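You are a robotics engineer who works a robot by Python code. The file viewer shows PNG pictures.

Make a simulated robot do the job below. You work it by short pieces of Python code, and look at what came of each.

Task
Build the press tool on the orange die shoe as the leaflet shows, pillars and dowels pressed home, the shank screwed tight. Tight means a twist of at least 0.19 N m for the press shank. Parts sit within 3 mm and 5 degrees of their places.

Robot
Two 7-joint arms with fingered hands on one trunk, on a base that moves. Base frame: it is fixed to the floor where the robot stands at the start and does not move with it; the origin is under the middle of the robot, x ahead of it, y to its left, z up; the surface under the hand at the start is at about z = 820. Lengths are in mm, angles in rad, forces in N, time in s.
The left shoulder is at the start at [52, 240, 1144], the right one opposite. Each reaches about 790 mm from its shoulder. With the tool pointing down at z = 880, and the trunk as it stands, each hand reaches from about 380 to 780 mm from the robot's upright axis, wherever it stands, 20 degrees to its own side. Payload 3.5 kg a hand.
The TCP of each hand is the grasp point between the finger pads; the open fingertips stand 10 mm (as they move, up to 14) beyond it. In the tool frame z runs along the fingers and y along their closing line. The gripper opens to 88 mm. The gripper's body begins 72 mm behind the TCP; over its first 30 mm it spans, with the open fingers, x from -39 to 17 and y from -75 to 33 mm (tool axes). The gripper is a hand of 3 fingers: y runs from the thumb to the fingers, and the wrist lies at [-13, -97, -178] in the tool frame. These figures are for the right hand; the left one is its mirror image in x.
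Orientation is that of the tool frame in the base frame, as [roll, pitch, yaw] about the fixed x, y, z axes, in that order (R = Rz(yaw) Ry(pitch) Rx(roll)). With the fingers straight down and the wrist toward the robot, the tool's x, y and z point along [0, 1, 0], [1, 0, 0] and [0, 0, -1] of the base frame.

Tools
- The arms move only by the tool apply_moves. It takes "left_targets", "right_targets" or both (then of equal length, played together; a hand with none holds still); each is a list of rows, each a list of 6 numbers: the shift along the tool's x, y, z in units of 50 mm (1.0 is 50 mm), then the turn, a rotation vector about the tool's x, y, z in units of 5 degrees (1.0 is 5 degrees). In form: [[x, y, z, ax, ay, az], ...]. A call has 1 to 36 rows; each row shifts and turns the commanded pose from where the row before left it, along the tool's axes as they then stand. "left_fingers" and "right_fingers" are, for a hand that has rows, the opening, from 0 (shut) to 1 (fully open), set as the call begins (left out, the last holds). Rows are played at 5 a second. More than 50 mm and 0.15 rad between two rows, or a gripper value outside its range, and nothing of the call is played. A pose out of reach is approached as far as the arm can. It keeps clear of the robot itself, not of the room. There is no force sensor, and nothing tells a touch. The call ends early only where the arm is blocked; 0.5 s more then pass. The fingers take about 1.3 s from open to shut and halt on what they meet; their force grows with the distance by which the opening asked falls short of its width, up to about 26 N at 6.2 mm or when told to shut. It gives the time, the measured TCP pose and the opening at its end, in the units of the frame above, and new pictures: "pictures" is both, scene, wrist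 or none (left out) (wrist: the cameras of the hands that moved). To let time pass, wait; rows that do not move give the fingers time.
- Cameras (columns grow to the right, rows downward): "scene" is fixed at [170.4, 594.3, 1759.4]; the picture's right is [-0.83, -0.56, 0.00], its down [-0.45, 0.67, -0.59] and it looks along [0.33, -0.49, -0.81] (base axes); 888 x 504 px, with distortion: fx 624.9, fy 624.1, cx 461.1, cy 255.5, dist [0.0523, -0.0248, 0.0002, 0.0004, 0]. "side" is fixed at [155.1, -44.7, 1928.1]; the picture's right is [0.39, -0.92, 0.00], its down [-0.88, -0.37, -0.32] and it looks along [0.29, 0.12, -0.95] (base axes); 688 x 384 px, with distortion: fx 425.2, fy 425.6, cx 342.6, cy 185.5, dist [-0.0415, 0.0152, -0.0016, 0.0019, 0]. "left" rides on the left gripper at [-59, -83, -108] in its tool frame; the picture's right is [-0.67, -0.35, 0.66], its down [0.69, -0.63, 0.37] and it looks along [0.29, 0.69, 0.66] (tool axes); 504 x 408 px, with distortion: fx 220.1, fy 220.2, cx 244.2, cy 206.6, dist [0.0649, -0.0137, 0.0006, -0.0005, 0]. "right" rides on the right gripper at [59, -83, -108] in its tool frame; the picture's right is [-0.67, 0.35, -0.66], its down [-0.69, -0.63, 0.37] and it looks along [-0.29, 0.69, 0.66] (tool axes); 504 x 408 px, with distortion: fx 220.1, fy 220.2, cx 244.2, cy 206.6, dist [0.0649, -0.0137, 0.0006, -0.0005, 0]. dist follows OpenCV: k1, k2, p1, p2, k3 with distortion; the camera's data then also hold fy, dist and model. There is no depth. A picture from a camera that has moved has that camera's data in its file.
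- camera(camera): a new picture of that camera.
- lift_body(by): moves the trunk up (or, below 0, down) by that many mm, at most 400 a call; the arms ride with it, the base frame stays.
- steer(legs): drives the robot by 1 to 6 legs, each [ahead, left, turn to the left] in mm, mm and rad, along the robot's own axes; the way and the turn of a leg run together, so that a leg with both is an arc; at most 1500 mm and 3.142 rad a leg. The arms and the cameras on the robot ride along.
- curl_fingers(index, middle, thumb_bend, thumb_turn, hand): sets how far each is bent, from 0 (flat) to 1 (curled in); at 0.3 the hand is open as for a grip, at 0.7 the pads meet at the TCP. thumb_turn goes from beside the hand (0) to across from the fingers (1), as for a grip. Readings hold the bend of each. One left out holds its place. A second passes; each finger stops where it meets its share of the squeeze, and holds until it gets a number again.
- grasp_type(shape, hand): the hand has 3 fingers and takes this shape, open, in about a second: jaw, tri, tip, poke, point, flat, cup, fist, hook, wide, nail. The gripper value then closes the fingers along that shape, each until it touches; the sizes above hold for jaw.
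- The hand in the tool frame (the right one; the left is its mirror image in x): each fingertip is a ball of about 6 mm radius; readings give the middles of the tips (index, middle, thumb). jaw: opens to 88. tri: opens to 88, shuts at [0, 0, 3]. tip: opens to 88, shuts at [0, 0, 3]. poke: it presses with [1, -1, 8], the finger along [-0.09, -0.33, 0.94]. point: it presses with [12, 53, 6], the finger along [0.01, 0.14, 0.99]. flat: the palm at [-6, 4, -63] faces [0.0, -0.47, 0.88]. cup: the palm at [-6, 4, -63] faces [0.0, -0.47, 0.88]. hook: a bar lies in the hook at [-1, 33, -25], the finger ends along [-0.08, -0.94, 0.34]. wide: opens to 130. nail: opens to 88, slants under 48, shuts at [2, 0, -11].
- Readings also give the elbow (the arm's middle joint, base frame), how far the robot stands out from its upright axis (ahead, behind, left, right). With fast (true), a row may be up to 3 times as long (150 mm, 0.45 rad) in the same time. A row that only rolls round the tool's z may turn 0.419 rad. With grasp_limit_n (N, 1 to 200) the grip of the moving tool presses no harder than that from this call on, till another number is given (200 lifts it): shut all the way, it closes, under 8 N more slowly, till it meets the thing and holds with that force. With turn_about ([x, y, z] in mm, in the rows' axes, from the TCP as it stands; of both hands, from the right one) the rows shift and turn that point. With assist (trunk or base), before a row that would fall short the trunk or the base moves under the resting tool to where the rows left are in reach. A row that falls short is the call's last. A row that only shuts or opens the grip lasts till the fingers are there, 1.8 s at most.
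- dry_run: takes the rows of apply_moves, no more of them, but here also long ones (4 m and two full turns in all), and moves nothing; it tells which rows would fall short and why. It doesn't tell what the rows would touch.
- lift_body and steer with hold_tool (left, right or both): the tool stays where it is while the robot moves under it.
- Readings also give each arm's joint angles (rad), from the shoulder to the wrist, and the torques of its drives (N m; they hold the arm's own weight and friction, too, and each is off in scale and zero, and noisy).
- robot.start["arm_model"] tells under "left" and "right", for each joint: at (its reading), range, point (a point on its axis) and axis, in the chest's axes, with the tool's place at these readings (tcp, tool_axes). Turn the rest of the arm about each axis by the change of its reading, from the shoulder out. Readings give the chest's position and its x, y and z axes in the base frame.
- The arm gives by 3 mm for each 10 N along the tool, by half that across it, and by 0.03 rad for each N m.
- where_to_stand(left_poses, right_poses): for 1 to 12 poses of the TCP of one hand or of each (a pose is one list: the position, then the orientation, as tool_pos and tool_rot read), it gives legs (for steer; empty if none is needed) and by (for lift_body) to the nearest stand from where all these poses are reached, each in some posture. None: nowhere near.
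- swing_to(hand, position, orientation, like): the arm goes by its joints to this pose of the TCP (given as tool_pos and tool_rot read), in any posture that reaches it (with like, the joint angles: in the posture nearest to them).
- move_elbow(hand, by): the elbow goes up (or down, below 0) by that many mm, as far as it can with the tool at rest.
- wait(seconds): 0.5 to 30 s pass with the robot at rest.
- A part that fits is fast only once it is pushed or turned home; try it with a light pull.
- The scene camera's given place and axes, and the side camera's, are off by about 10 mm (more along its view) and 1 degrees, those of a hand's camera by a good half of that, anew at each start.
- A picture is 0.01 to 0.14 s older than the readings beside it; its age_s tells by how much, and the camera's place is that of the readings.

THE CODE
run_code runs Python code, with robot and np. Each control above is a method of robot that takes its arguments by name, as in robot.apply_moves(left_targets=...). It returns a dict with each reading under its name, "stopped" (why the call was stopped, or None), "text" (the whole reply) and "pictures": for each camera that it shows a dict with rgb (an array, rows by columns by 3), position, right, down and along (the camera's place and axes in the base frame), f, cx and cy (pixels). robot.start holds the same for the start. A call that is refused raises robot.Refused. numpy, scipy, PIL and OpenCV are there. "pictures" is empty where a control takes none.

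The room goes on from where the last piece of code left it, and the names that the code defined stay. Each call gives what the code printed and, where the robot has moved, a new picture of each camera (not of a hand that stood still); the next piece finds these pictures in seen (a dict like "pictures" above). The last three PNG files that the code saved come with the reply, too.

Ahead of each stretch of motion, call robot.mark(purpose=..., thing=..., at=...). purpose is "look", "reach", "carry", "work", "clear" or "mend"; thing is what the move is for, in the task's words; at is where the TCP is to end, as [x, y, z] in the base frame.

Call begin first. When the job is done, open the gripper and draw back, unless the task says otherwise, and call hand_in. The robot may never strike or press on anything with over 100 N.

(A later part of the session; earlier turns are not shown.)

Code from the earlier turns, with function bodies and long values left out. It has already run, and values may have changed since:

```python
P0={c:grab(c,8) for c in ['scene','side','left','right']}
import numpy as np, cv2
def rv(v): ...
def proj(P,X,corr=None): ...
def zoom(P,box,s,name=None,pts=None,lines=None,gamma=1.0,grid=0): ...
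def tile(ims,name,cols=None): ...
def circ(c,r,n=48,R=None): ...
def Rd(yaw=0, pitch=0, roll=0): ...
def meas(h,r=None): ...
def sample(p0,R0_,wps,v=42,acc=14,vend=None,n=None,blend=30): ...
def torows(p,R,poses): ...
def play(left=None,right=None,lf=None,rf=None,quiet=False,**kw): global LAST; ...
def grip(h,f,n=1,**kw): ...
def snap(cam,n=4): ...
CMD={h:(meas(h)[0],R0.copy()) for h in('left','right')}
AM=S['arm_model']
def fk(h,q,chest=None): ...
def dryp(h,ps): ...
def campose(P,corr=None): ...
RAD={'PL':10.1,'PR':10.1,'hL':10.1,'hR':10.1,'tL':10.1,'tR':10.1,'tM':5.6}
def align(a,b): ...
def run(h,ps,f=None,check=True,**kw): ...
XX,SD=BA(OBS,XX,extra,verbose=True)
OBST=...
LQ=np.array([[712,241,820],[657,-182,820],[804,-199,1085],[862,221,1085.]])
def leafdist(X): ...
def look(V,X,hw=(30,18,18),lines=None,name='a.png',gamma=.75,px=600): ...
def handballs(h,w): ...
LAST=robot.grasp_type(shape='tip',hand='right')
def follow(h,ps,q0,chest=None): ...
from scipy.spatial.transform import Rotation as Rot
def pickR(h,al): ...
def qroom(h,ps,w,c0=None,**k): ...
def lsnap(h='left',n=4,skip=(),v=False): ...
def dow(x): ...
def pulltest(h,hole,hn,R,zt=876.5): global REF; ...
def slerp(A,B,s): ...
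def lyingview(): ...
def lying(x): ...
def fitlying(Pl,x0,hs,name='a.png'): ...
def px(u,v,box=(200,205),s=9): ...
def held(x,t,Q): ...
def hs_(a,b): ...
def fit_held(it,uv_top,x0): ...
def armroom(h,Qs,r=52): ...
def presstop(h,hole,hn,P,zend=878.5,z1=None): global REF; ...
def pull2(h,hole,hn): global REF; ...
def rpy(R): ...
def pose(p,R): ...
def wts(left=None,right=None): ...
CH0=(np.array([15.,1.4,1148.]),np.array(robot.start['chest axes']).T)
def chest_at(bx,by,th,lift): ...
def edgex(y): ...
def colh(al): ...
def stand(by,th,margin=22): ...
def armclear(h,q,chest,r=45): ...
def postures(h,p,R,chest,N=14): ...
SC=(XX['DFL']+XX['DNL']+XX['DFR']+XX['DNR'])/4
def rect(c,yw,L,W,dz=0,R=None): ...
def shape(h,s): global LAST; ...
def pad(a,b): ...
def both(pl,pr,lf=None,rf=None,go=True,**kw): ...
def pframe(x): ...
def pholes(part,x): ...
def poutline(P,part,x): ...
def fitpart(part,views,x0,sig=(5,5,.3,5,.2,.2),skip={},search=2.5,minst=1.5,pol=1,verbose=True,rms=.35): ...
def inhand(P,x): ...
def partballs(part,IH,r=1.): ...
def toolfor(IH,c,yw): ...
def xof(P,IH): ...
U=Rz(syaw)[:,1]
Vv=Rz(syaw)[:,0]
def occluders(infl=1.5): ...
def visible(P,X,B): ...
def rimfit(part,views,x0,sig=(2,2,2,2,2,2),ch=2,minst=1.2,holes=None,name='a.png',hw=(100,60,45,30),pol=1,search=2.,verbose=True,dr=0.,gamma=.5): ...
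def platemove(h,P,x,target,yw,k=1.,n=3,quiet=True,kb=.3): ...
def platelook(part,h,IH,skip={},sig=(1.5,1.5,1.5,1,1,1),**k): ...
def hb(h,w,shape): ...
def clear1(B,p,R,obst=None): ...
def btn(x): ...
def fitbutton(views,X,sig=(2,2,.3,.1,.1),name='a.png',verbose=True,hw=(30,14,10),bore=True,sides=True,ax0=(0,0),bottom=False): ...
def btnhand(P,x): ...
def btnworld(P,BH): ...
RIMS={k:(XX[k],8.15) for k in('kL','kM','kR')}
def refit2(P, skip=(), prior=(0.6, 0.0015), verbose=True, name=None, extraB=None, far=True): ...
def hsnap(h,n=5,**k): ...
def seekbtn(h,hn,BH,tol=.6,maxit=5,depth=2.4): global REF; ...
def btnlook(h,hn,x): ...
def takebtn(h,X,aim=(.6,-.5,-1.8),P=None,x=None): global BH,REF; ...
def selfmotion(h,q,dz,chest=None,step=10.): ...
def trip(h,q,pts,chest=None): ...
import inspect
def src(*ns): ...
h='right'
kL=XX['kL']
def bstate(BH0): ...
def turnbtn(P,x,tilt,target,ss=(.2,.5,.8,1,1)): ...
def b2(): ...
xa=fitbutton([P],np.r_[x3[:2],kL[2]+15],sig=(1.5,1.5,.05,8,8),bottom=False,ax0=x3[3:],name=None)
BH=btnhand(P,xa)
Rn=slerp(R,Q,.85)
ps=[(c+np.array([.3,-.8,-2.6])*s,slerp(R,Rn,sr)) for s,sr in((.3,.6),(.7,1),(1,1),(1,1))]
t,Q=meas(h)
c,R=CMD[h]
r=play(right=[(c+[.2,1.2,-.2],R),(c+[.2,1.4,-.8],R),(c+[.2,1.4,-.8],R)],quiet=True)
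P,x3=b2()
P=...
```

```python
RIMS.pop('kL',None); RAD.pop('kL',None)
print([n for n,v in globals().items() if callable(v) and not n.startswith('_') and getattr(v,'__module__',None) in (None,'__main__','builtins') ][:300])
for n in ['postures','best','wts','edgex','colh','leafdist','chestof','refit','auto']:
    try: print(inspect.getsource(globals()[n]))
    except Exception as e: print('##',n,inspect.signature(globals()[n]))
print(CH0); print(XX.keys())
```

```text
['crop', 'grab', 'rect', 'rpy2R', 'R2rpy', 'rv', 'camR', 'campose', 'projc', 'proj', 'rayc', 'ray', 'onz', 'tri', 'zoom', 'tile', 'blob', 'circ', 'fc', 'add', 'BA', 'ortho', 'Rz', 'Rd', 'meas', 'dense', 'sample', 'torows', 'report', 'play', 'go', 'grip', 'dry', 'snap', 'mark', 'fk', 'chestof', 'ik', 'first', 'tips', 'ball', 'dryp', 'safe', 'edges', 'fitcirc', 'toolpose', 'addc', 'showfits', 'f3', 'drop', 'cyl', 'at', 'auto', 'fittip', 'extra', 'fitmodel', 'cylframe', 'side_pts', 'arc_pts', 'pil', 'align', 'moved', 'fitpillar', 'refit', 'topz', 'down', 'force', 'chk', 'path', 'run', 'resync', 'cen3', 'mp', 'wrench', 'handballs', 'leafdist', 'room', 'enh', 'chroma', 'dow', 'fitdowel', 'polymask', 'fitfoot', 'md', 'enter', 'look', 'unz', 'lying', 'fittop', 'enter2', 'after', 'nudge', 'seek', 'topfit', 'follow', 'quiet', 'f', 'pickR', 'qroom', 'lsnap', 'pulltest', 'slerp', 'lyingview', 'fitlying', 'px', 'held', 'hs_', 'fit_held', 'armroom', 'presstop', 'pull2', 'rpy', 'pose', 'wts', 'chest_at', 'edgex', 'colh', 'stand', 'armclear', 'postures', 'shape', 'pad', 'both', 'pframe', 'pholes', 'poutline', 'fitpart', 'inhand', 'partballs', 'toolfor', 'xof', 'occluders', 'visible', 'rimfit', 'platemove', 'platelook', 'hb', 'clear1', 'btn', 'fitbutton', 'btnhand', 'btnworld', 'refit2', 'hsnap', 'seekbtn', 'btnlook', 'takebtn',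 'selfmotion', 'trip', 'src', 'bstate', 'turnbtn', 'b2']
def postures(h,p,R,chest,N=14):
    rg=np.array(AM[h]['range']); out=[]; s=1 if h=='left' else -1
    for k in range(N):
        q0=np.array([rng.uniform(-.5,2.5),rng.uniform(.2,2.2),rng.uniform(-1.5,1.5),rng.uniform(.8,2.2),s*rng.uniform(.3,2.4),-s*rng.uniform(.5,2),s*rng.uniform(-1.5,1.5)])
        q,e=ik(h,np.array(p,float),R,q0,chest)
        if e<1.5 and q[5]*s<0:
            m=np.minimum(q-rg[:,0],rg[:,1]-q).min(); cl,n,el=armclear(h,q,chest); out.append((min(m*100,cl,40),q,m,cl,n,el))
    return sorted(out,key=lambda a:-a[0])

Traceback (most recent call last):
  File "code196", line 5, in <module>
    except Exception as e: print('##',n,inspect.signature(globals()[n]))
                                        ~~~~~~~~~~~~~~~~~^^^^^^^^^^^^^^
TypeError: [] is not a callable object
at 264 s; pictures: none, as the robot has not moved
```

```python
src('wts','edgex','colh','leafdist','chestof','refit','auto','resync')
print(CH0); print({k:np.round(v,1).tolist() for k,v in XX.items()})
print(stand(300,-65),stand(250,-65),stand(200,-70),stand(300,-50))
print(AM['left']['range'])
```

```text
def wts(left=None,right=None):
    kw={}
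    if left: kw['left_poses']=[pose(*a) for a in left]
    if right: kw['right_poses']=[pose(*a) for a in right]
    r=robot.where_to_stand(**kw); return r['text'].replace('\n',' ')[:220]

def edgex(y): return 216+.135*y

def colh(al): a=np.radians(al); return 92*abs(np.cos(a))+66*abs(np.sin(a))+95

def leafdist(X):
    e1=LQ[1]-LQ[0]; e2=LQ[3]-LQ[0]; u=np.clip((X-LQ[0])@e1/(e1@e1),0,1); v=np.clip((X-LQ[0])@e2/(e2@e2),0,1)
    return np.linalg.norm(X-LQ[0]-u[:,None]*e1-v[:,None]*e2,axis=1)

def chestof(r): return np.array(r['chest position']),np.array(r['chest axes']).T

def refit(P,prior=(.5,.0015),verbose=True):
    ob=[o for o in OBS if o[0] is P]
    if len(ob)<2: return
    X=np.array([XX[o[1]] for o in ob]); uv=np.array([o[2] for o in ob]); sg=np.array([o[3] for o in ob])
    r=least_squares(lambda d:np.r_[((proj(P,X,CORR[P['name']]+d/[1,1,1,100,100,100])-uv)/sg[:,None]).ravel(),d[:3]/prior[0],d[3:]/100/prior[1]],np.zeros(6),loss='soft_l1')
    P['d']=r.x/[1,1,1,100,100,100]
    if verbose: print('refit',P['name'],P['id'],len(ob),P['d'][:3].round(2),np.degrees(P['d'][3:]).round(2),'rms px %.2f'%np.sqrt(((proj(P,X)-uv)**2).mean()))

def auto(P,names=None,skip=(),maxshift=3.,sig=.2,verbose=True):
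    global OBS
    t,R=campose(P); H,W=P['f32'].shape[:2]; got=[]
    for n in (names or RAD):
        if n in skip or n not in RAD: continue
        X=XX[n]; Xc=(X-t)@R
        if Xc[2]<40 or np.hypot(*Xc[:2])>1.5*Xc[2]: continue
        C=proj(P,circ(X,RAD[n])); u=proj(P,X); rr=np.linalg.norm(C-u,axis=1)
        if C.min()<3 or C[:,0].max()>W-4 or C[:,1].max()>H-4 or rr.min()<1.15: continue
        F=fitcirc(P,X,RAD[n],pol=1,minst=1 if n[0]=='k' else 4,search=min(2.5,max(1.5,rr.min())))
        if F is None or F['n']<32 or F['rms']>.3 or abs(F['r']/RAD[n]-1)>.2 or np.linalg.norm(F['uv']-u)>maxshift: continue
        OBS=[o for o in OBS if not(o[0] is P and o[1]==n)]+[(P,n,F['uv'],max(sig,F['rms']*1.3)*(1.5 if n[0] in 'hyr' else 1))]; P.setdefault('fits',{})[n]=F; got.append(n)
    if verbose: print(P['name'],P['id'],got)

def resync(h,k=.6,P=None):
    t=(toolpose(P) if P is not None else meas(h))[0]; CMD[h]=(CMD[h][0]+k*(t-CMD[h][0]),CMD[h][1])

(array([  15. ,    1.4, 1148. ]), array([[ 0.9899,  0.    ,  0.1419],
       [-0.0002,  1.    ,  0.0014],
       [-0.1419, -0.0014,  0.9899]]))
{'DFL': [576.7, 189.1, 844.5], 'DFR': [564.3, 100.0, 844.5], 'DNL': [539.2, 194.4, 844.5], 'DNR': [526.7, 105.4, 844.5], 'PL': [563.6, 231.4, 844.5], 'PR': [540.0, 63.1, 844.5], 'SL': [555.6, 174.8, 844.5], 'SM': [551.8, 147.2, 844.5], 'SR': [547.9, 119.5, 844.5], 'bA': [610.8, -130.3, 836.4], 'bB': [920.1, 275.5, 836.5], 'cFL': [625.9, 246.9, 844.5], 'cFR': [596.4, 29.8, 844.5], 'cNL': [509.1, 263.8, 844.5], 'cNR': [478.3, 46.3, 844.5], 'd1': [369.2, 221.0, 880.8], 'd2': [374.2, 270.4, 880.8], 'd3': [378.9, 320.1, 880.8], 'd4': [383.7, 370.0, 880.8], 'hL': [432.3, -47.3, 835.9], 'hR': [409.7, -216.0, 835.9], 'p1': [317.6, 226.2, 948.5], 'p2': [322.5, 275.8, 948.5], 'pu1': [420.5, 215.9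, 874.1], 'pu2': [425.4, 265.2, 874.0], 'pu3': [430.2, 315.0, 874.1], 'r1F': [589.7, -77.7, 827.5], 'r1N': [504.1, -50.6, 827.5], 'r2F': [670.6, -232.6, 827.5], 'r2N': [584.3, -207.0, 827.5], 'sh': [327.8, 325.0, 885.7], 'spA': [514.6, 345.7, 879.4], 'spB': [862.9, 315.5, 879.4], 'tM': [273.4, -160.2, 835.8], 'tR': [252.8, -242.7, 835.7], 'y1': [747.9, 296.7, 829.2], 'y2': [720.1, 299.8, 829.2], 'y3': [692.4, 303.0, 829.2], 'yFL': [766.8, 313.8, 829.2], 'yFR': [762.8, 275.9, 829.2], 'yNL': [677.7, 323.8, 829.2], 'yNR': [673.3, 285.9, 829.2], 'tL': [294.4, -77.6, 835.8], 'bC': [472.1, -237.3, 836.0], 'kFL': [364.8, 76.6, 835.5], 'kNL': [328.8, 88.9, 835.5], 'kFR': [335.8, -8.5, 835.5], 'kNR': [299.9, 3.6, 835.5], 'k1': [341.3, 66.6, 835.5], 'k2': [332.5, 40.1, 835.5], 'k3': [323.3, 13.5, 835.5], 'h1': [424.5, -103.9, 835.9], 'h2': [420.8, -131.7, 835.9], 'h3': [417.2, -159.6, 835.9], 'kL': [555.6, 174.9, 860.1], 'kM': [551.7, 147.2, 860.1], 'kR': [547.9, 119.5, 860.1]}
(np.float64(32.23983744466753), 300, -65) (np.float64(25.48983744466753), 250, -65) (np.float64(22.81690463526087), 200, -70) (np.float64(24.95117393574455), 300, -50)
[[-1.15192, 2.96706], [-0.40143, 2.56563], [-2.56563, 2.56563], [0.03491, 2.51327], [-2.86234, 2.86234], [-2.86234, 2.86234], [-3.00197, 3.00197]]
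at 264 s; pictures: none, as the robot has not moved
```

```python
U3=np.r_[U[:2],0]; V3=np.r_[Vv[:2],0]; S0=np.r_[SC[:2],0]
r1m=(XX['r1F']+XX['r1N'])/2; r2m=(XX['r2F']+XX['r2N'])/2; hM=XX['h2']
def seqtest(h,q,st,seq,verbose=True):
    # seq: (tag,pos,R,lift); the trunk changes between poses with the tool riding along
    rg=np.array(AM[h]['range']); out=[]; lf=seq[0][3]
    p,R,_,_=fk(h,q,chest_at(*st,lf))
    for tag,pp,RR,l2 in seq:
        p=p+[0,0,l2-lf]; lf=l2; ch=chest_at(*st,lf); pp=np.array(pp,float)
        zt=max(p[2],pp[2])+90
        ps=sample(p,R,[(np.r_[p[:2],max(p[2]+40,zt-40)],R,30),(np.r_[(p+pp)[:2]/2,zt],slerp(R,RR,.5),60),(np.r_[pp[:2],pp[2]+50],RR,30),(pp,RR)]); Qs=follow(h,ps,q,ch); q=Qs[-1]
        err=np.linalg.norm(fk(h,q,ch)[0]-pp); p,R=pp,RR
        m=np.minimum(Qs-rg[:,0],rg[:,1]-Qs); cl,n,e=armclear(h,q,ch)
        out.append((tag,m.min(),m.min(0).argmin()+1,cl,n,e,err,q.copy()))
        if verbose: print('%-8s l%4d m%5.2f(j%d) cl%4.0f %-5s err%5.1f'%(tag,lf,m.min(),m.min(0).argmin()+1,cl,n,err),'elb',e.round(),q.round(2))
    return out
qL=np.array(LAST['left_joint angles'])
def SEQ(l0,l1,l2):
  return [('bB',XX['bB']-[0,0,2],Rd(-25),l0),('kM',XX['kM']+[0,0,10],Rd(-25),l1),('r1',r1m+[0,0,5],Rd(-107.6),l1),('railF',S0+19*V3+[0,0,872],Rd(-8),l1),('r2',r2m+[0,0,5],Rd(-106.5),l1),('railN',S0-19*V3+[0,0,872],Rd(-8),l1),
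  ('strip',XX['y2']+[0,0,3],Rd(-96.6),l1),('shoe',S0+[0,0,880],Rd(-8),l1),('spB',XX['spB']-[0,0,10],Rd(-20),l2),('PR',XX['PR']*[1,1,0]+[0,0,1005],Rd(-20),l1),('spA',XX['spA']-[0,0,10],Rd(-40),l1),('PL',XX['PL']*[1,1,0]+[0,0,1005],Rd(-40),l1)]
for st in (stand(300,-65),stand(250,-70)):
    print(st); o=seqtest('left',qL,st,SEQ(-110,0,-60))
```

```text
(np.float64(32.23983744466753), 300, -65)
bB       l-110 m 0.39(j4) cl  58 leaf  err  0.0 elb [566. 420. 999.] [ 0.29  1.43  0.11  0.79  1.62 -1.17  0.31]
kM       l   0 m 0.13(j4) cl  89 pilL  err  0.0 elb [ 545.  373. 1265.] [-0.88  2.18  0.38  2.33  0.92 -1.17  2.55]
r1       l   0 m-0.56(j1) cl  36 pilR  err  0.0 elb [ 543.  262. 1166.] [-1.71  2.57  1.34  1.31  2.52 -0.49 -0.72]
railF    l   0 m-0.53(j1) cl  95 pilL  err  0.0 elb [ 538.  336. 1276.] [-0.89  2.31  0.41  2.25  1.17 -1.24  2.77]
r2       l   0 m-47.81(j7) cl 138 leaf  err145.5 elb [ 464.  145. 1183.] [ -1.55  21.99  47.75 -12.6   19.29 -39.19 -50.82]
railN    l   0 m-65.07(j6) cl 117 pilL  err  0.0 elb [ 181.   54. 1087.] [  1.72  30.89  39.9  -16.39  39.87 -67.94 -29.43]
strip    l   0 m-65.06(j6) cl 117 pilL  err  0.0 elb [ 557.  220. 1141.] [  1.46  32.39  40.16 -17.5   38.84 -67.11 -31.56]
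shoe     l   0 m-64.93(j6) cl 111 pilL  err  0.0 elb [ 193.   62. 1051.] [  1.53  30.88  39.64 -16.43  39.74 -67.79 -29.35]
spB      l -60 m-64.91(j6) cl  70 pilL  err  0.0 elb [ 543.  193. 1065.] [  1.41  32.25  39.71 -17.55  39.53 -67.65 -29.89]
PR       l   0 m-64.77(j6) cl 205 pilR  err  0.0 elb [ 186.   50. 1093.] [  1.67  30.89  39.23 -16.52  39.21 -67.47 -29.41]
spA      l   0 m-64.59(j6) cl 141 spA   err  0.0 elb [ 547.  213. 1223.] [  1.81  32.45  40.17 -16.3   39.34 -67.19 -31.78]
PL       l   0 m-64.32(j6) cl 203 pilL  err  0.0 elb [ 372.   45. 1182.] [  1.82  31.58  39.51 -16.29  39.01 -66.9  -30.91]
(np.float64(29.56690463526087), 250, -70)
bB       l-110 m 0.39(j4) cl  58 leaf  err  0.0 elb [556. 379. 987.] [-0.07  1.37  0.63  0.75  1.59 -1.25  0.16]
kM       l   0 m-0.01(j4) cl  88 pilL  err  0.0 elb [ 501.  480. 1101.] [-0.71  1.25  0.4   2.48  0.98 -1.57  1.94]
r1       l   0 m-0.01(j4) cl  32 pilR  err  0.0 elb [ 565.  306. 1062.] [ 0.34  1.31 -0.4   1.73  1.77 -0.94 -0.16]
railF    l   0 m-0.02(j4) cl  95 pilL  err  0.0 elb [ 542.  349. 1266.] [ 0.29  2.06 -0.9   2.48  0.98 -1.31  2.72]
r2       l   0 m-0.00(j4) cl  46 leaf  err  0.0 elb [ 517.  111. 1050.] [ 1.03  0.85 -0.57  0.67  1.91 -1.22 -0.58]
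railN    l   0 m-0.12(j4) cl 117 pilL  err  0.0 elb [ 548.  347. 1253.] [ 0.25  2.01 -0.85  2.59  1.01 -1.49  2.86]
strip    l   0 m-0.42(j3) cl 133 leaf  err  0.0 elb [ 530.  416. 1200.] [ 2.06  2.17 -2.99  1.21 -0.28  1.08  0.78]
shoe     l   0 m-0.30(j3) cl 111 pilL  err  0.0 elb [ 522.  286. 1314.] [-0.34  2.3  -0.36  2.51  0.92 -1.17  2.97]
spB      l -60 m-0.23(j2) cl 101 leaf  err  0.0 elb [ 540.  348. 1210.] [-0.04  2.1  -1.18  1.25  0.42  0.39  2.04]
PR       l   0 m-0.75(j2) cl 205 pilR  err  0.0 elb [ 333.  199. 1427.] [-0.13  3.09 -0.42  2.44  0.98 -0.28  2.7 ]
spA      l   0 m-0.78(j2) cl 141 spA   err  0.0 elb [ 322.  535. 1277.] [ 1.31  2.95 -2.51  2.44 -0.02 -0.15  1.5 ]
PL       l   0 m-0.74(j2) cl 205 pilL  err  0.0 elb [ 349.  413. 1403.] [ 0.65  2.89 -1.49  2.55  0.4  -0.05  1.89]
at 264 s; pictures: none, as the robot has not moved
```

```python
import time
def dls(h,p,R,q,ch,n=40):
    q=np.array(q,float)
    for it in range(n):
        a,A,pts,axs=fk(h,q,ch); e=np.r_[p-a,Rot.from_matrix(R@A.T).as_rotvec()*200]
        if np.linalg.norm(e)<.3: break
        J=np.c_[np.cross(axs,a-pts),axs*200].T; d=J.T@np.linalg.solve(J@J.T+100*np.eye(6),e); q=q+d*min(1,.35/np.abs(d).max()); q[3]=max(q[3],.15)
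    return q,np.linalg.norm(e),J if it else None
def sweep(h,p,R,ch,seed=None,n=22,step=.12):
    s=1 if h=='left' else -1; rg=np.array(AM[h]['range']); p=np.array(p,float)
    q0,e,_=dls(h,p,R,seed if seed is not None else [.3,1.3,0,1.6,s*1.7,-s*1.2,0],ch)
    if e>1.5: return []
    out=[]
    for sg in(1,-1):
        q=q0.copy(); v0=None; L=[]
        for i in range(n):
            a,A,pts,axs=fk(h,q,ch); J=np.c_[np.cross(axs,a-pts),axs*200].T; v=np.linalg.svd(J)[2][-1]
            if v0 is None: v=v*sg*np.sign(v[1]+1e-9)
            elif v@v0<0: v=-v
            v0=v; m=np.minimum(q-rg[:,0],rg[:,1]-q); cl,nm,el=armclear(h,q,ch); L.append((q.copy(),m.min(),m.argmin()+1,cl,el))
            q,e,_=dls(h,p,R,q+step*v,ch,4)
        out=L if sg==1 else L[:0:-1]+out
    return out
def summ(h,tag,p,R,ch,seed=None):
    o=sweep(h,p,R,ch,seed); g=[a for a in o if a[1]>.12 and a[3]>15]
    if not g: return '%s: NO%s'%(tag,'' if not o else '(m%.2f j%d)'%max([(a[1],a[2]) for a in o])),None
    b=max(g,key=lambda a:min(a[1],.6)+min(a[3],60)/200-abs(a[4][2]-ch[0][2]+40)/1500)
    return '%s: m%.2f j%d q4=%.2f q7=%.1f ez%.0f..%.0f'%(tag,b[1],b[2],b[0][3],b[0][6],min(a[4][2] for a in g)-ch[0][2],max(a[4][2] for a in g)-ch[0][2]),b[0]
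POSES=[('kM',XX['kM']+[0,0,10],Rd(-40)),('r1',r1m+[0,0,5],Rd(-107.6)),('r2',r2m+[0,0,5],Rd(-106.5)),('railN',S0-19*V3+[0,0,872],Rd(-8)),('strip',XX['y2']+[0,0,3],Rd(-96.6)),('spB',XX['spB']-[0,0,10],Rd(-20)),
 ('holder',hM-[0,0,4],Rd(-7.6)),('top',XX['tM']-[0,0,4],Rd(-14)),('hi',S0+[0,0,975],Rd(-8))]
t_=time.time()
for by,th in((100,-45),(120,-55),(60,-50)):
  for lf in(0,-60,60):
    st=stand(by,th); ch=chest_at(*st,lf); print(np.round(st),lf,' | '.join(summ('left',a,p,R,ch)[0] for a,p,R in POSES))
print(time.time()-t_)
```

```text
[ -3. 100. -45.] 0 kM: m0.27 j4 q4=2.25 q7=1.1 ez-298..71 | r1: m0.73 j5 q4=1.64 q7=-0.6 ez-153..45 | r2: m0.37 j4 q4=0.40 q7=-0.9 ez-96..-61 | railN: NO(m0.10 j4) | strip: m0.59 j4 q4=0.62 q7=-1.1 ez-135..-70 | spB: m0.29 j4 q4=0.33 q7=-0.4 ez-70..-41 | holder: m0.42 j6 q4=1.95 q7=1.9 ez-287..-147 | top: m0.22 j2 q4=1.95 q7=2.1 ez-287..-285 | hi: m0.12 j4 q4=2.39 q7=1.9 ez36..76
[ -3. 100. -45.] -60 kM: m0.21 j4 q4=2.30 q7=1.0 ez-185..57 | r1: m0.75 j5 q4=1.71 q7=-0.4 ez-94..81 | r2: m0.60 j5 q4=0.65 q7=-0.7 ez-101..-16 | railN: NO(m0.09 j4) | strip: m0.64 j5 q4=0.77 q7=-0.8 ez-126..-47 | spB: m0.49 j4 q4=0.53 q7=-0.1 ez-71..9 | holder: NO(m0.05 j7) | top: NO(m0.04 j6) | hi: m0.13 j4 q4=2.38 q7=2.0 ez-65..76
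[ -3. 100. -45.] 60 kM: m0.35 j4 q4=2.16 q7=1.2 ez-305..55 | r1: m0.61 j5 q4=1.52 q7=-0.8 ez-231..-2 | r2: NO | railN: m0.19 j4 q4=2.32 q7=2.2 ez-307..40 | strip: NO | spB: NO | holder: m0.59 j6 q4=1.84 q7=2.1 ez-295..-99 | top: m0.37 j2 q4=1.84 q7=2.2 ez-295..-262 | hi: m0.13 j4 q4=2.39 q7=1.9 ez-83..82
[  2. 120. -55.] 0 kM: m0.19 j4 q4=2.33 q7=1.1 ez-302..20 | r1: m0.76 j4 q4=1.76 q7=-0.5 ez-156..45 | r2: m0.62 j5 q4=0.85 q7=-0.7 ez-160..-30 | railN: NO(m0.05 j4) | strip: m0.63 j5 q4=0.82 q7=-1.0 ez-162..-69 | spB: m0.63 j4 q4=0.66 q7=-0.2 ez-124..-11 | holder: m0.40 j6 q4=2.05 q7=1.9 ez-294..-281 | top: m0.21 j6 q4=2.01 q7=2.1 ez-291..-288 | hi: NO(m0.03 j4)
[  2. 120. -55.] -60 kM: m0.12 j4 q4=2.39 q7=1.0 ez-46..11 | r1: m0.69 j4 q4=1.82 q7=-0.3 ez-77..74 | r2: m0.60 j5 q4=0.97 q7=-0.6 ez-147..8 | railN: NO(m-0.02 j4) | strip: m0.58 j5 q4=0.93 q7=-0.7 ez-144..-41 | spB: m0.71 j4 q4=0.75 q7=0.0 ez-107..30 | holder: NO(m-0.06 j7) | top: NO(m-0.13 j7) | hi: NO(m0.06 j4)
[  2. 120. -55.] 60 kM: m0.29 j4 q4=2.23 q7=1.2 ez-307..53 | r1: m0.69 j5 q4=1.65 q7=-0.8 ez-211..6 | r2: m0.58 j4 q4=0.61 q7=-0.9 ez-156..-79 | railN: m0.13 j4 q4=2.38 q7=2.1 ez-232..39 | strip: m0.55 j4 q4=0.59 q7=-1.3 ez-160..-97 | spB: m0.39 j4 q4=0.43 q7=-0.4 ez-119..-66 | holder: m0.56 j6 q4=1.93 q7=2.0 ez-300..-174 | top: m0.37 j2 q4=1.89 q7=2.3 ez-299..-289 | hi: NO(m0.06 j4)
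[ -7.  60. -50.] 0 kM: m0.27 j4 q4=2.25 q7=0.8 ez-299..5 | r1: m0.73 j5 q4=1.76 q7=-0.6 ez-152..45 | r2: m0.60 j5 q4=0.93 q7=-0.7 ez-171..-25 | railN: NO(m0.10 j4) | strip: m0.17 j4 q4=0.20 q7=-1.3 ez-73..-71 | spB: NO | holder: m0.35 j4 q4=2.16 q7=1.6 ez-300..-280 | top: m0.26 j6 q4=2.17 q7=2.0 ez-301..-290 | hi: NO(m0.09 j4)
[ -7.  60. -50.] -60 kM: m0.21 j4 q4=2.30 q7=0.8 ez-166..7 | r1: m0.69 j4 q4=1.82 q7=-0.5 ez-103..73 | r2: m0.57 j5 q4=1.04 q7=-0.6 ez-157..12 | railN: NO(m0.03 j4) | strip: m0.51 j4 q4=0.54 q7=-1.0 ez-94..-47 | spB: NO | holder: NO(m-0.07 j7) | top: NO(m-0.30 j7) | hi: NO(m0.11 j4)
[ -7.  60. -50.] 60 kM: m0.37 j1 q4=2.15 q7=0.9 ez-305..41 | r1: m0.63 j5 q4=1.65 q7=-0.9 ez-246..7 | r2: m0.65 j5 q4=0.73 q7=-0.9 ez-172..-73 | railN: m0.19 j4 q4=2.33 q7=1.9 ez-306..77 | strip: NO | spB: NO | holder: m0.46 j4 q4=2.05 q7=2.5 ez-305..-142 | top: m0.42 j2 q4=2.05 q7=2.1 ez-305..-289 | hi: NO(m0.11 j4)
13.875419855117798
at 264 s; pictures: none, as the robot has not moved
```

```python
print(np.round(AM['right']['at'],2),np.round(AM['left']['at'],2))
for h_ in('left','right'): print(h_,np.round(AM[h_]['axis'],2).tolist())
PR_=[('r1',r1m+[0,0,5],Rd(72.4)),('r2',r2m+[0,0,5],Rd(73.5)),('railN',S0-19*V3+[0,0,872],Rd(-8)),('railF',S0+19*V3+[0,0,872],Rd(-8)),('holder',hM-[0,0,4],Rd(-7.6)),('top',XX['tM']-[0,0,4],Rd(-14)),('hi',S0+[0,0,975],Rd(-8))]
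for seed in([.3,1.3,0,1.6,-1.7,1.2,0],[1.02,1.21,-1.2,2.14,1.0,-1.47,1.92]):
  for lf in(0,80):
    ch=chest_at(0,0,0,lf); print('seed',seed[4],'lift',lf)
    for a,p,R in PR_:
        s,q=summ('right',a,p,R,ch,seed); print('   ',s,None if q is None else q.round(2))
```

```text
[ 2.21  0.65 -1.45  2.26 -2.3   1.84 -1.61] [ 0.01  1.71  0.82  2.39  2.25 -1.85  1.51]
left [[0.0, -0.95, -0.3], [1.0, -0.0, 0.01], [-0.0, -0.99, -0.14], [0.74, 0.09, -0.66], [-0.46, 0.8, -0.4], [-0.96, -0.05, -0.26], [-0.71, -0.0, 0.7]]
right [[-0.0, -0.96, 0.29], [0.6, -0.24, -0.76], [0.75, -0.16, 0.64], [-0.63, 0.12, 0.77], [-0.32, 0.86, -0.4], [-0.25, 0.04, -0.97], [0.71, 0.0, -0.7]]
seed -1.7 lift 0
    r1: m0.60 j7 q4=1.41 q7=2.4 ez-209..20 [ 1.4   0.78 -1.49  1.41 -1.5   0.74  2.41]
    r2: m0.76 j4 q4=0.80 q7=1.5 ez-144..-3 [ 1.39  0.79 -1.53  0.8  -1.03  1.12  1.49]
    railN: NO(m-0.77 j5) None
    railF: NO(m-0.76 j7) None
    holder: NO(m-0.76 j5) None
    top: NO(m-0.94 j5) None
    hi: NO(m-0.65 j7) None
seed -1.7 lift 80
    r1: m0.67 j3 q4=1.22 q7=2.0 ez-230..-42 [ 1.49  0.63 -1.9   1.22 -0.83  0.43  2.04]
    r2: m0.25 j4 q4=0.28 q7=1.1 ez-119..-98 [ 1.32  0.49 -1.81  0.28 -0.64  1.22  1.14]
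    railN: NO(m-0.89 j5) None
    railF: NO(m-0.90 j7) None
    holder: NO(m-0.82 j7) None
    top: NO(m-0.69 j2) None
    hi: NO(m-0.75 j7) None
seed 1.0 lift 0
    r1: m0.82 j5 q4=1.41 q7=-0.4 ez-230..36 [ 1.42  0.78 -1.52  1.41  2.04 -0.72 -0.37]
    r2: m0.62 j5 q4=0.79 q7=-0.8 ez-151..-42 [ 1.2   0.72 -0.95  0.79  2.25 -1.34 -0.84]
    railN: m0.40 j2 q4=1.03 q7=2.1 ez-146..73 [ 1.64 -0.   -1.45  1.03  1.34 -1.63  2.13]
    railF: m0.36 j2 q4=0.82 q7=1.9 ez-120..43 [ 1.65 -0.05 -1.45  0.82  1.32 -1.5   1.94]
    holder: m0.27 j4 q4=2.24 q7=2.5 ez-302..97 [ 1.32  0.93 -1.59  2.24  1.07 -1.76  2.47]
    top: NO(m-0.11 j4) None
    hi: m0.49 j2 q4=1.04 q7=2.1 ez-96..133 [ 1.86  0.09 -1.43  1.04  1.59 -1.69  2.06]
seed 1.0 lift 80
    r1: m0.63 j5 q4=1.22 q7=-0.7 ez-241..-31 [ 1.38  0.65 -1.7   1.22  2.24 -0.53 -0.68]
    r2: m0.25 j4 q4=0.29 q7=-1.2 ez-118..-107 [ 1.23  0.48 -1.16  0.29  2.52 -1.29 -1.21]
    railN: m0.28 j2 q4=0.82 q7=2.1 ez-159..-7 [ 1.6  -0.12 -1.7   0.82  1.32 -1.36  2.09]
    railF: m0.18 j2 q4=0.51 q7=1.8 ez-113..-53 [ 1.58 -0.22 -1.7   0.51  1.36 -1.21  1.84]
    holder: m0.45 j7 q4=2.06 q7=2.6 ez-306..10 [ 1.32  0.81 -1.82  2.06  0.84 -1.58  2.55]
    top: m0.12 j4 q4=2.39 q7=1.0 ez-277..-274 [-0.41  0.09 -0.53  2.39 -0.05 -1.58  1.05]
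    hi: m0.41 j2 q4=0.97 q7=2.1 ez-132..79 [ 1.68  0.01 -1.43  0.97  1.37 -1.61  2.05]
at 264 s; pictures: none, as the robot has not moved
```

```python
Ps=snap('scene',8); Pd=snap('side',8)
def ring(c,r,z,n=72): a=np.linspace(0,2*np.pi,n); return np.c_[c[0]+r*np.cos(a),c[1]+r*np.sin(a),np.full(n,z)]
L=[proj(Ps,ring((0,0),r,z)) for r,z in((230,150),(270,150))]+[proj(Ps,np.array([[315,415,0.],[315,415,780]]))]+[proj(Ps,np.array([[edgex(-500),-500,820],[edgex(460),460,820]]))]
zoom(Ps,(200,250,800,504),3,name='a.png',lines=L,gamma=.5)
zoom(Pd,(0,100,500,384),3.5,name='b.png',gamma=.55,lines=[proj(Pd,ring((25,240),213,820))])
print(P0.keys()); print(robot.start['text'][:1500])
```

```text
dict_keys(['scene', 'side', 'left', 'right'])
t: 0.0
left_tool_pos: [342.3, 314.9, 1132.7]
left_tool_rot: [3.141, 0.001, 1.571]
left_gripper_width: 87.4
left_shape: jaw
left_bend: [0.3, 0.3, 0.3, 0.97]
left_fingertips: [[-4.7, 49.4, 2.2], [9.0, 49.7, 2.8], [-0.4, -49.4, 1.6]]
left_joint angles: [0.01, 1.709, 0.822, 2.393, 2.25, -1.85, 1.508]
left_joint torques: [4.07, 7.83, 4.26, -2.47, -0.21, 0.16, 0.03]
left_elbow: [81.7, 534.6, 1202.3]
right_tool_pos: [342.4, 23.1, 1061.7]
right_tool_rot: [-3.141, 0.001, 1.57]
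right_gripper_width: 87.5
right_shape: jaw
right_bend: [0.3, 0.3, 0.3, 0.97]
right_fingertips: [[4.3, 48.8, 2.0], [-9.7, 50.1, 3.2], [0.2, -50.1, 0.9]]
right_joint angles: [2.215, 0.651, -1.449, 2.264, -2.299, 1.838, -1.613]
right_joint torques: [10.05, 3.01, 4.88, -1.36, -0.38, -0.09, 0.05]
right_elbow: [329.4, -251.9, 1329.4]
trunk travel left (down, up): [-225.0, 230.0]
robot x, y, heading: [2.1, 4.6, 0.006]
stands out: [407.0, 230.0, 606.0, 318.0]
chest position: [15.0, 1.4, 1148.8]
chest axes: [[0.9899, -0.0002, -0.1419], [0.0, 1.0, -0.0014], [0.1419, 0.0014, 0.9899]]
at 264 s; pictures: a.png, b.png
```

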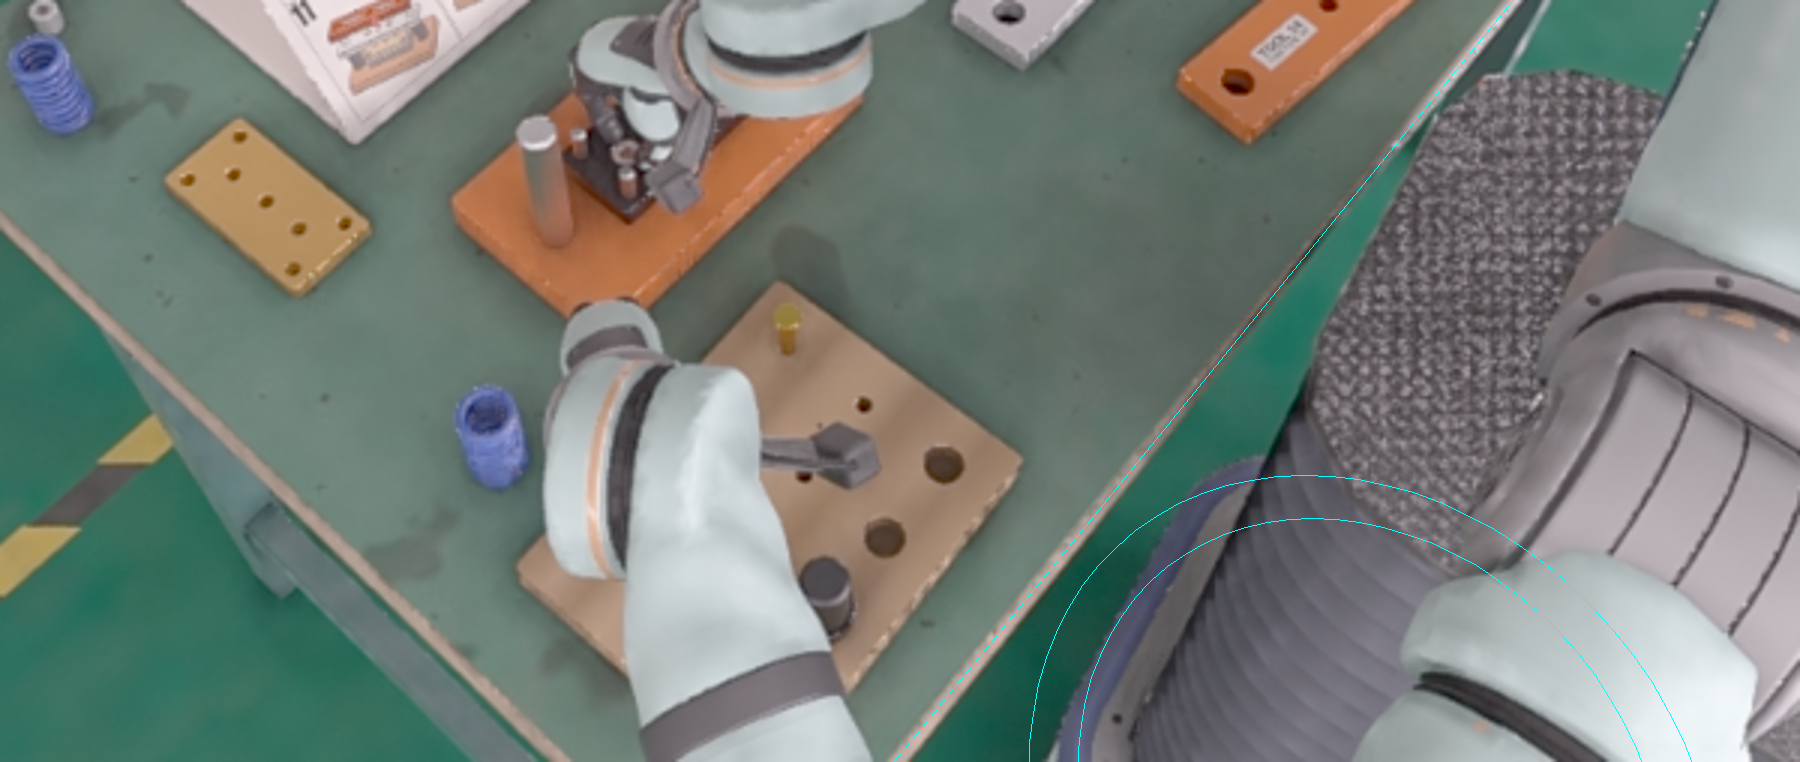

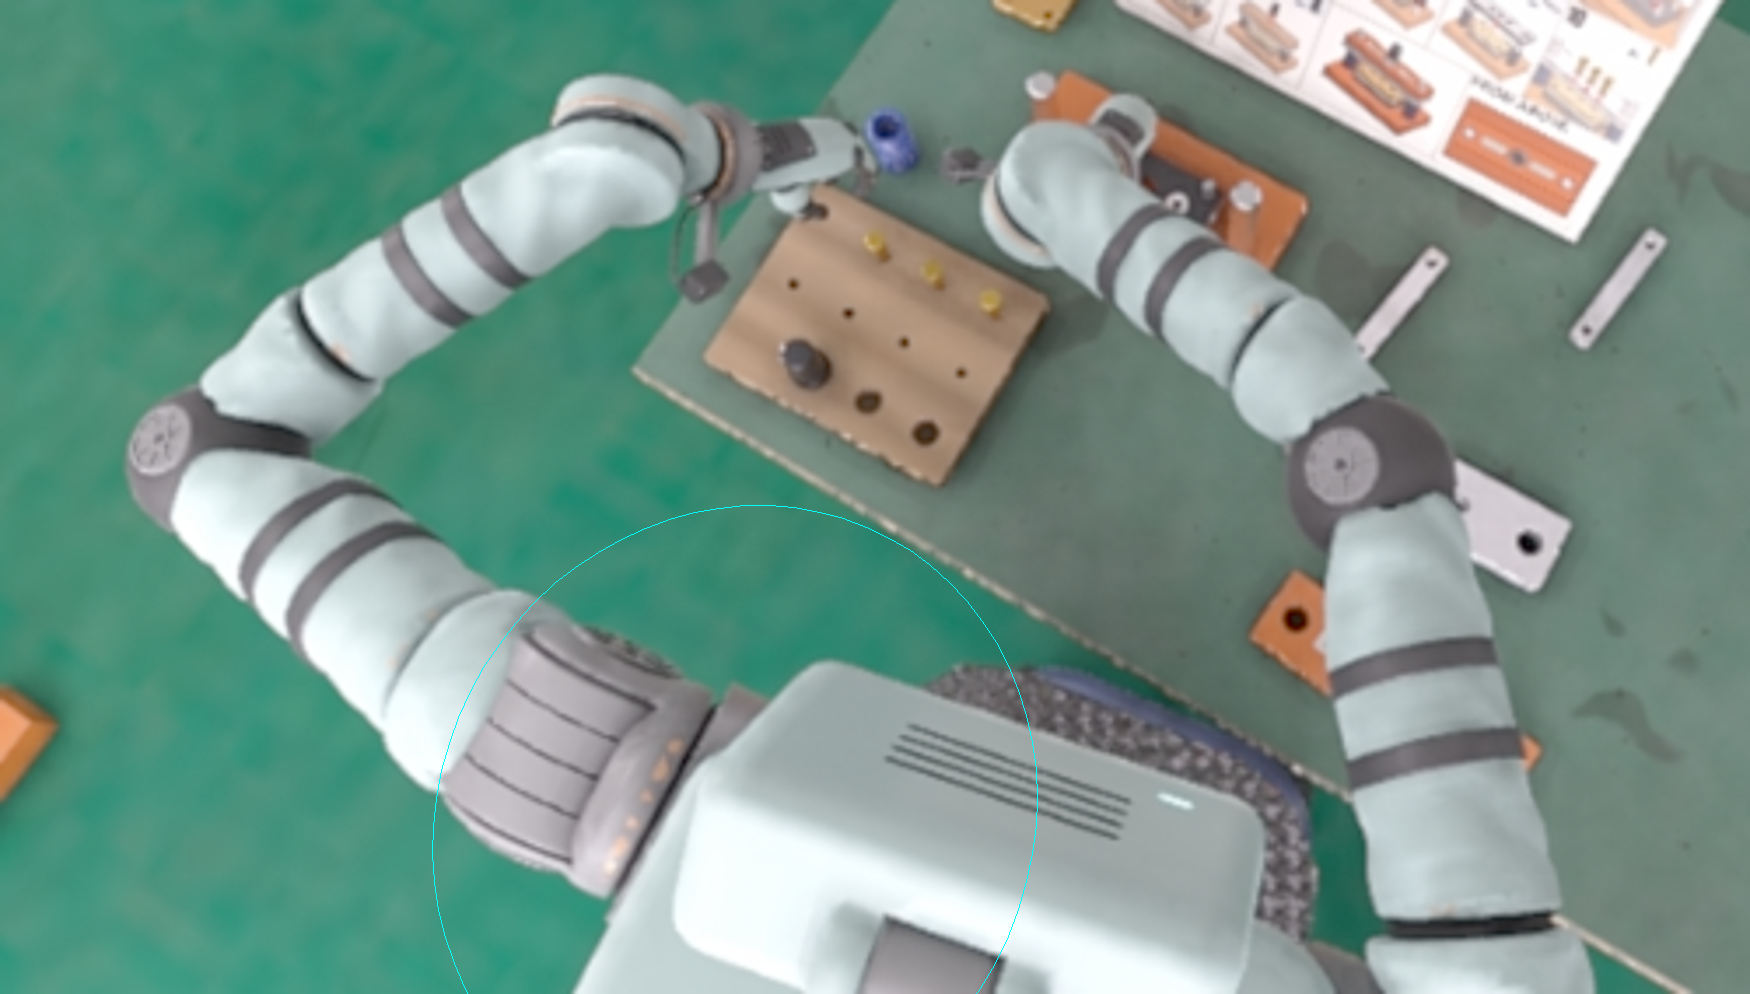

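```python
L=[proj(Ps,np.array([[edgex(y)+dx,y,z] for y in np.linspace(-500,420,20)])) for dx,z in((20,200),(45,200))]
zoom(Ps,(480,200,800,504),4,name='a.png',lines=L,gamma=.45)
zoom(Ps,(480,200,800,504),4,name='b.png',gamma=.45)
```

```text
at 264 s; pictures: a.png, b.png
```

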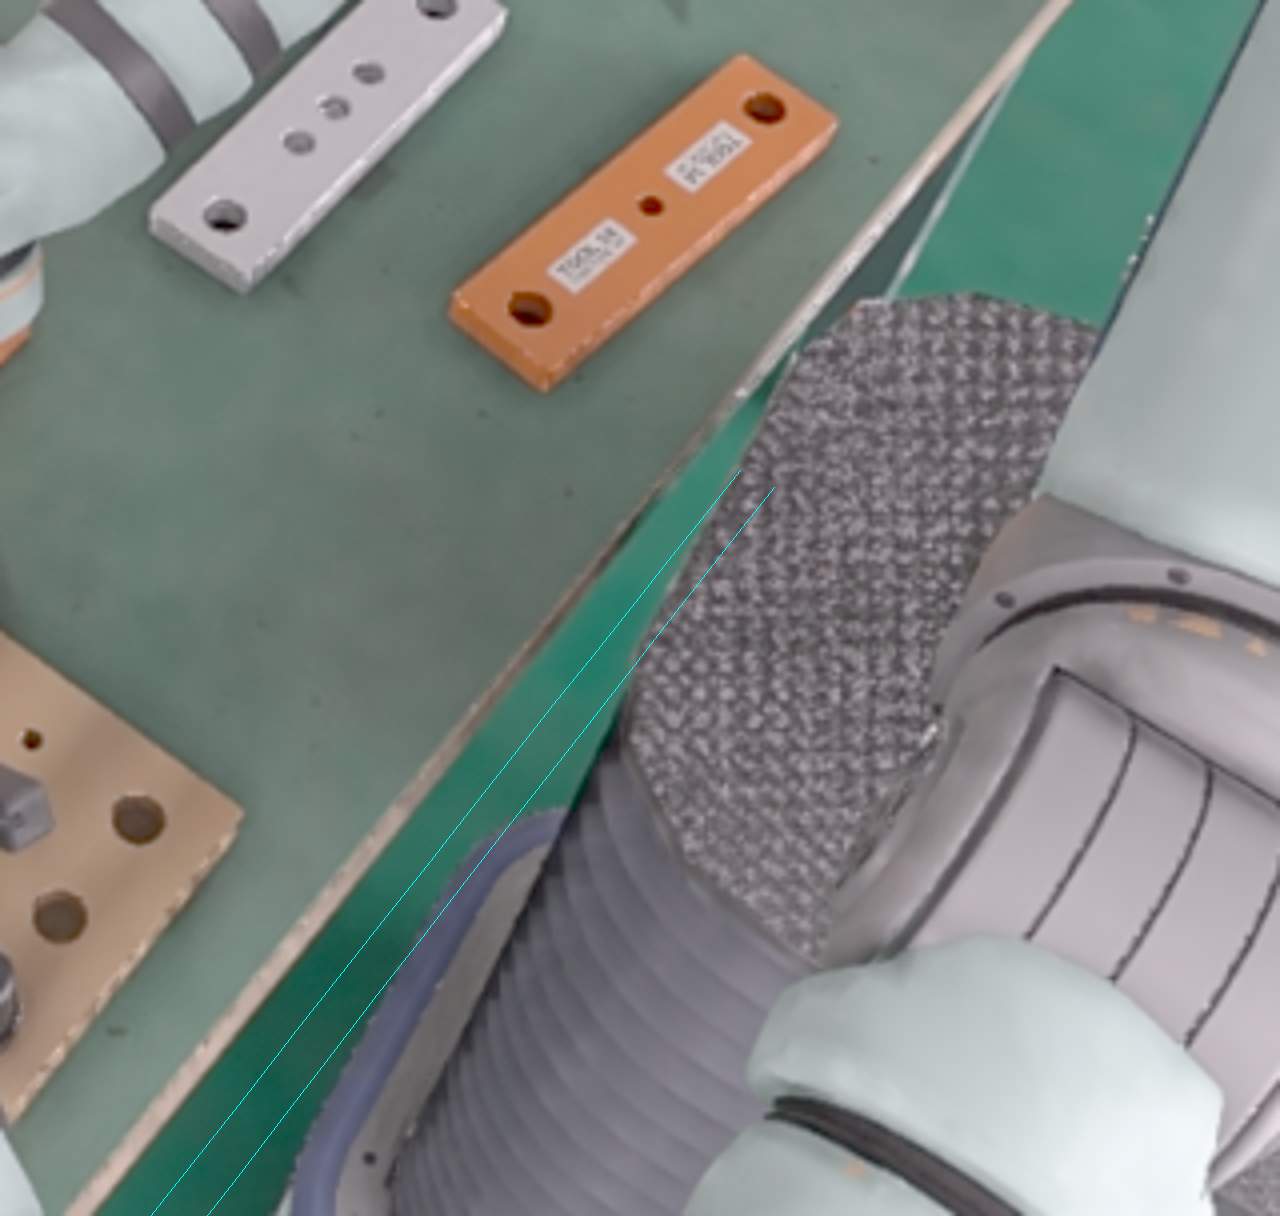

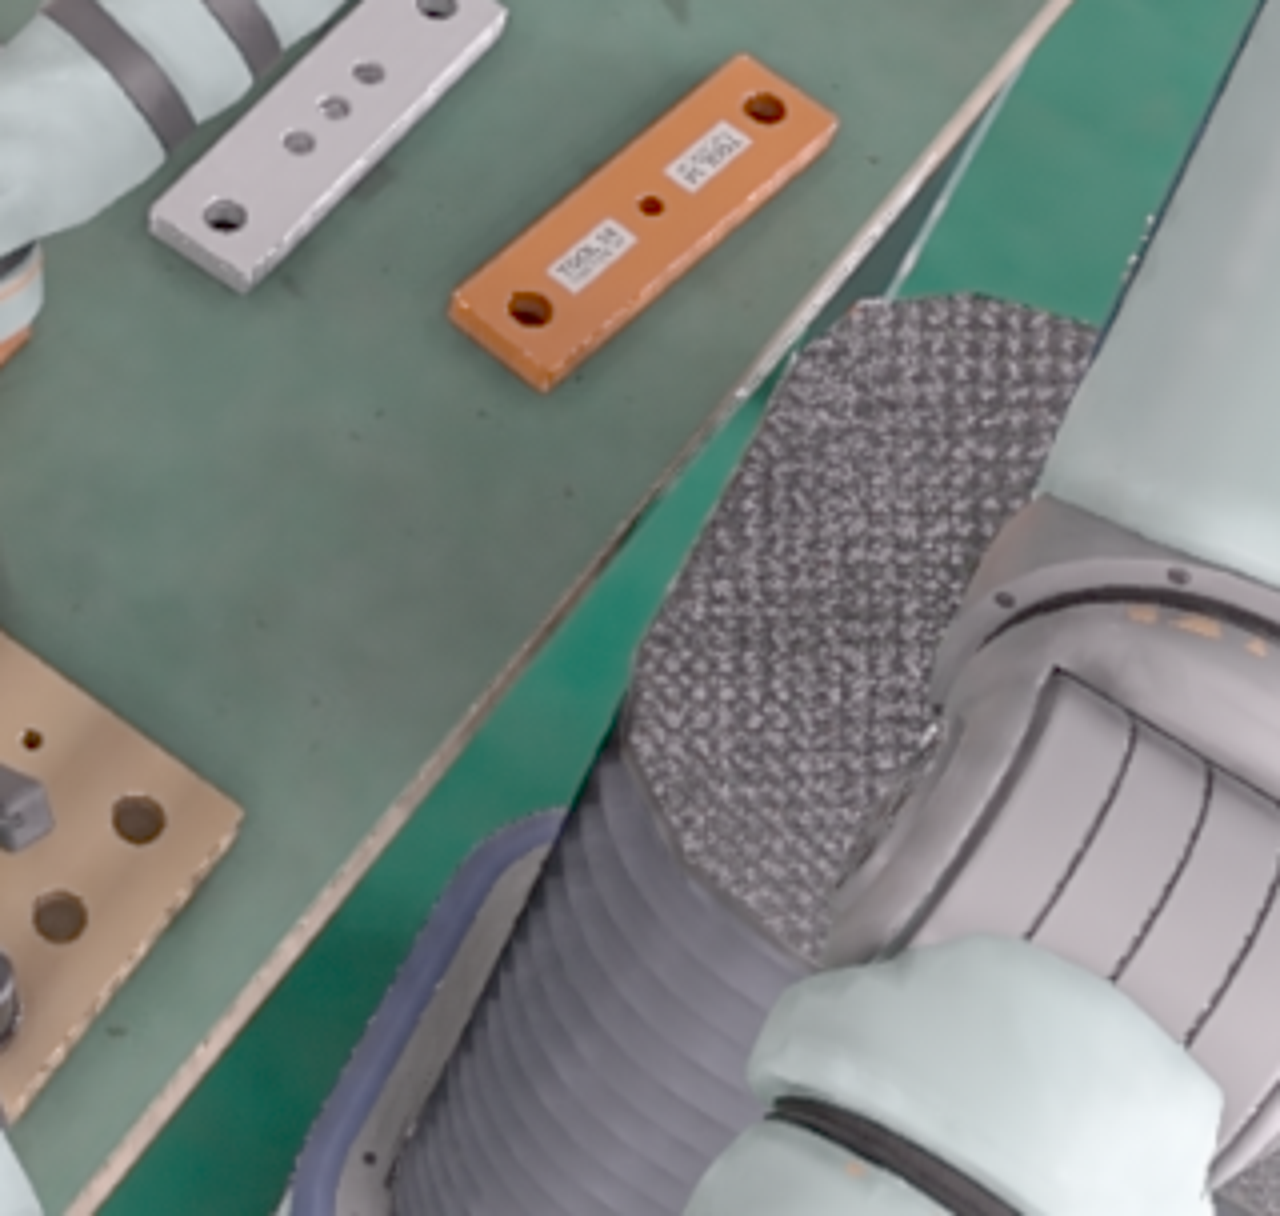

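```python
bB=XX['bB']; B=hb('left',30,'tip')
def cl2(B,p,R):
    X=p+B[:,:3]@R.T; x,y,z,r=OBST['spB']; dr=np.hypot(X[:,0]-x,X[:,1]-y)-r; dz=X[:,2]-z
    return (np.where((dr>0)&(dz>0),np.hypot(dr,dz),np.maximum(dr,dz))-B[:,3]).min(),(leafdist(X)-B[:,3]).min()
for yw in(-100,-80,-65,-50,-40,-30,-20,-10,0,10):
    print(yw,[tuple(int(round(v)) for v in cl2(B,bB+[0,0,dz-2],Rd(yw))) for dz in(0,15,30,50,70,100,150)])
print(LQ)
st=stand(240,-68); print(st)
for lf in(-40,-80,-110,-150):
    print(lf,[summ('left',str(yw),bB-[0,0,2],Rd(yw),chest_at(*st,lf))[0] for yw in(-25,-45,-70)])
```

```text
-100 [(37, 118), (39, 111), (40, 104), (42, 95), (46, 85), (64, 72), (106, 52)]
-80 [(23, 112), (25, 109), (29, 105), (34, 97), (40, 89), (59, 77), (103, 58)]
-65 [(12, 86), (16, 84), (22, 82), (29, 81), (36, 81), (57, 77), (101, 62)]
-50 [(4, 60), (8, 58), (16, 56), (25, 55), (34, 56), (55, 59), (100, 63)]
-40 [(0, 43), (6, 40), (14, 38), (24, 37), (33, 38), (55, 42), (100, 55)]
-30 [(-1, 24), (5, 24), (14, 22), (24, 20), (33, 20), (55, 25), (100, 41)]
-20 [(1, 5), (6, 4), (15, 5), (25, 4), (34, 3), (55, 8), (100, 28)]
-10 [(6, -4), (10, -11), (18, -15), (27, -8), (35, -11), (56, -8), (101, 16)]
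0 [(11, 6), (15, -2), (22, -9), (30, -19), (37, -9), (58, -19), (102, 6)]
10 [(18, 0), (22, 1), (27, 3), (33, -7), (40, -17), (59, -7), (103, -6)]
[[ 712.  241.  820.]
 [ 657. -182.  820.]
 [ 804. -199. 1085.]
 [ 862.  221. 1085.]]
(np.float64(26.49094102048224), 240, -68)
-40 ['-25: m0.57 j4 q4=0.60 q7=-0.1 ez-113..-10', '-45: NO', '-70: NO']
-80 ['-25: m0.64 j4 q4=0.67 q7=0.1 ez-103..19', '-45: NO', '-70: NO']
-110 ['-25: m0.66 j4 q4=0.70 q7=0.1 ez-91..35', '-45: NO', '-70: NO']
-150 ['-25: m0.66 j4 q4=0.70 q7=0.2 ez-72..54', '-45: NO', '-70: NO']
at 264 s; pictures: none, as the robot has not moved
```

```python
def Rt(yw,ro=0,pi=0): return Rd(yw)@rv(np.radians([0,ro,0]))@rv(np.radians([pi,0,0]))
B=hb('left',28,'tip'); res=[]
for yw in range(-110,21,5):
  for ro in range(-30,31,5):
    for pi in(0,-6):
        R=Rt(yw,ro,pi); p=bB-[0,0,4.8]-R@[0,0,3]; a=np.array([cl2(B,p+[0,0,dz],R) for dz in(0,20,50,80)]).min(0); w=p+R@[13,-97,-178]
        res.append((yw,ro,pi,a[0],a[1],np.hypot(*(w[:2]-[285,335])),w[2]))
res=np.array(res)
for lim in(560,575,590):
    g=res[res[:,5]<lim]; sc=np.minimum(g[:,3]+6,g[:,4]*.7); 
    print(lim); print(g[np.argsort(-sc)[:6]].round())
print(Rt(0,10,0)[:,2],Rt(0,0,-6)[:,2])
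```

```text
560
[[ -30.    5.    0.    1.   11.  550. 1013.]
 [ -25.    0.    0.    1.   12.  553. 1013.]
 [ -35.   10.    0.    0.   12.  545. 1012.]
 [ -20.   -5.    0.   -0.   13.  554. 1011.]
 [ -60.   15.    0.   -0.   55.  557. 1010.]
 [ -50.   10.    0.   -0.   42.  558. 1012.]]
575
[[ -90.   25.    0.    4.   58.  572. 1001.]
 [ -80.   20.    0.    4.   60.  570. 1006.]
 [ -70.   15.    0.    4.   63.  570. 1010.]
 [ -60.   10.    0.    3.   61.  571. 1012.]
 [ -80.   20.   -6.    3.   64.  572.  996.]
 [ -65.   10.   -6.    2.   72.  572. 1001.]]
590
[[ -90.   20.    0.   10.   62.  587. 1006.]
 [ -80.   15.    0.    9.   66.  585. 1010.]
 [ -70.   10.    0.    8.   70.  585. 1012.]
 [ -95.   25.   -6.    8.   62.  589.  991.]
 [-105.   30.    0.    8.   57.  586.  995.]
 [ -80.   15.   -6.    8.   70.  586.  999.]]
[ 0.          0.17364818 -0.98480775] [ 0.10452846  0.         -0.9945219 ]
at 264 s; pictures: none, as the robot has not moved
```

```python
def balls2d(P,h,w,B=None):
    B=handballs(h,w) if B is None else B; p,R=meas(h); o=campose(P)[0]; L=[]
    for b in B:
        X=p+R@b[:3]; d=(X-o)/np.linalg.norm(X-o); L.append(proj(P,circ(X,b[3],R=align(np.array([0,0,1.]),d))))
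    return L
Po=hsnap('left',6,verbose=False)
Bt=handballs('right',13); idx=[i for i,b in enumerate(Bt) if b[1]<-10 and b[2]>-85]
ims=[]
for V,w,hh,ww in((Po,80,'right',13),(Ps,60,'right',13),(Pd,45,'left',18)):
    Bt=handballs(hh,ww); Bt=Bt[(Bt[:,1]<-10)&(Bt[:,2]>-85)]
    p,R=meas(hh); u=proj(V,p+R@[0,-20,-45]).round(); ims.append(zoom(V,(u[0]-w,u[1]-w,u[0]+w,u[1]+w),300/w,lines=balls2d(V,hh,ww,Bt),gamma=.6))
tile(ims,'a.png')
P=snap('right',4); zoom(P,(150,140,450,380),4,name='b.png',lines=balls2d(P,'right',13,handballs('right',13)[(handballs('right',13)[:,1]<-10)&(handballs('right',13)[:,2]>-85)]),gamma=.6)
```

```text
at 264 s; pictures: a.png, b.png
```

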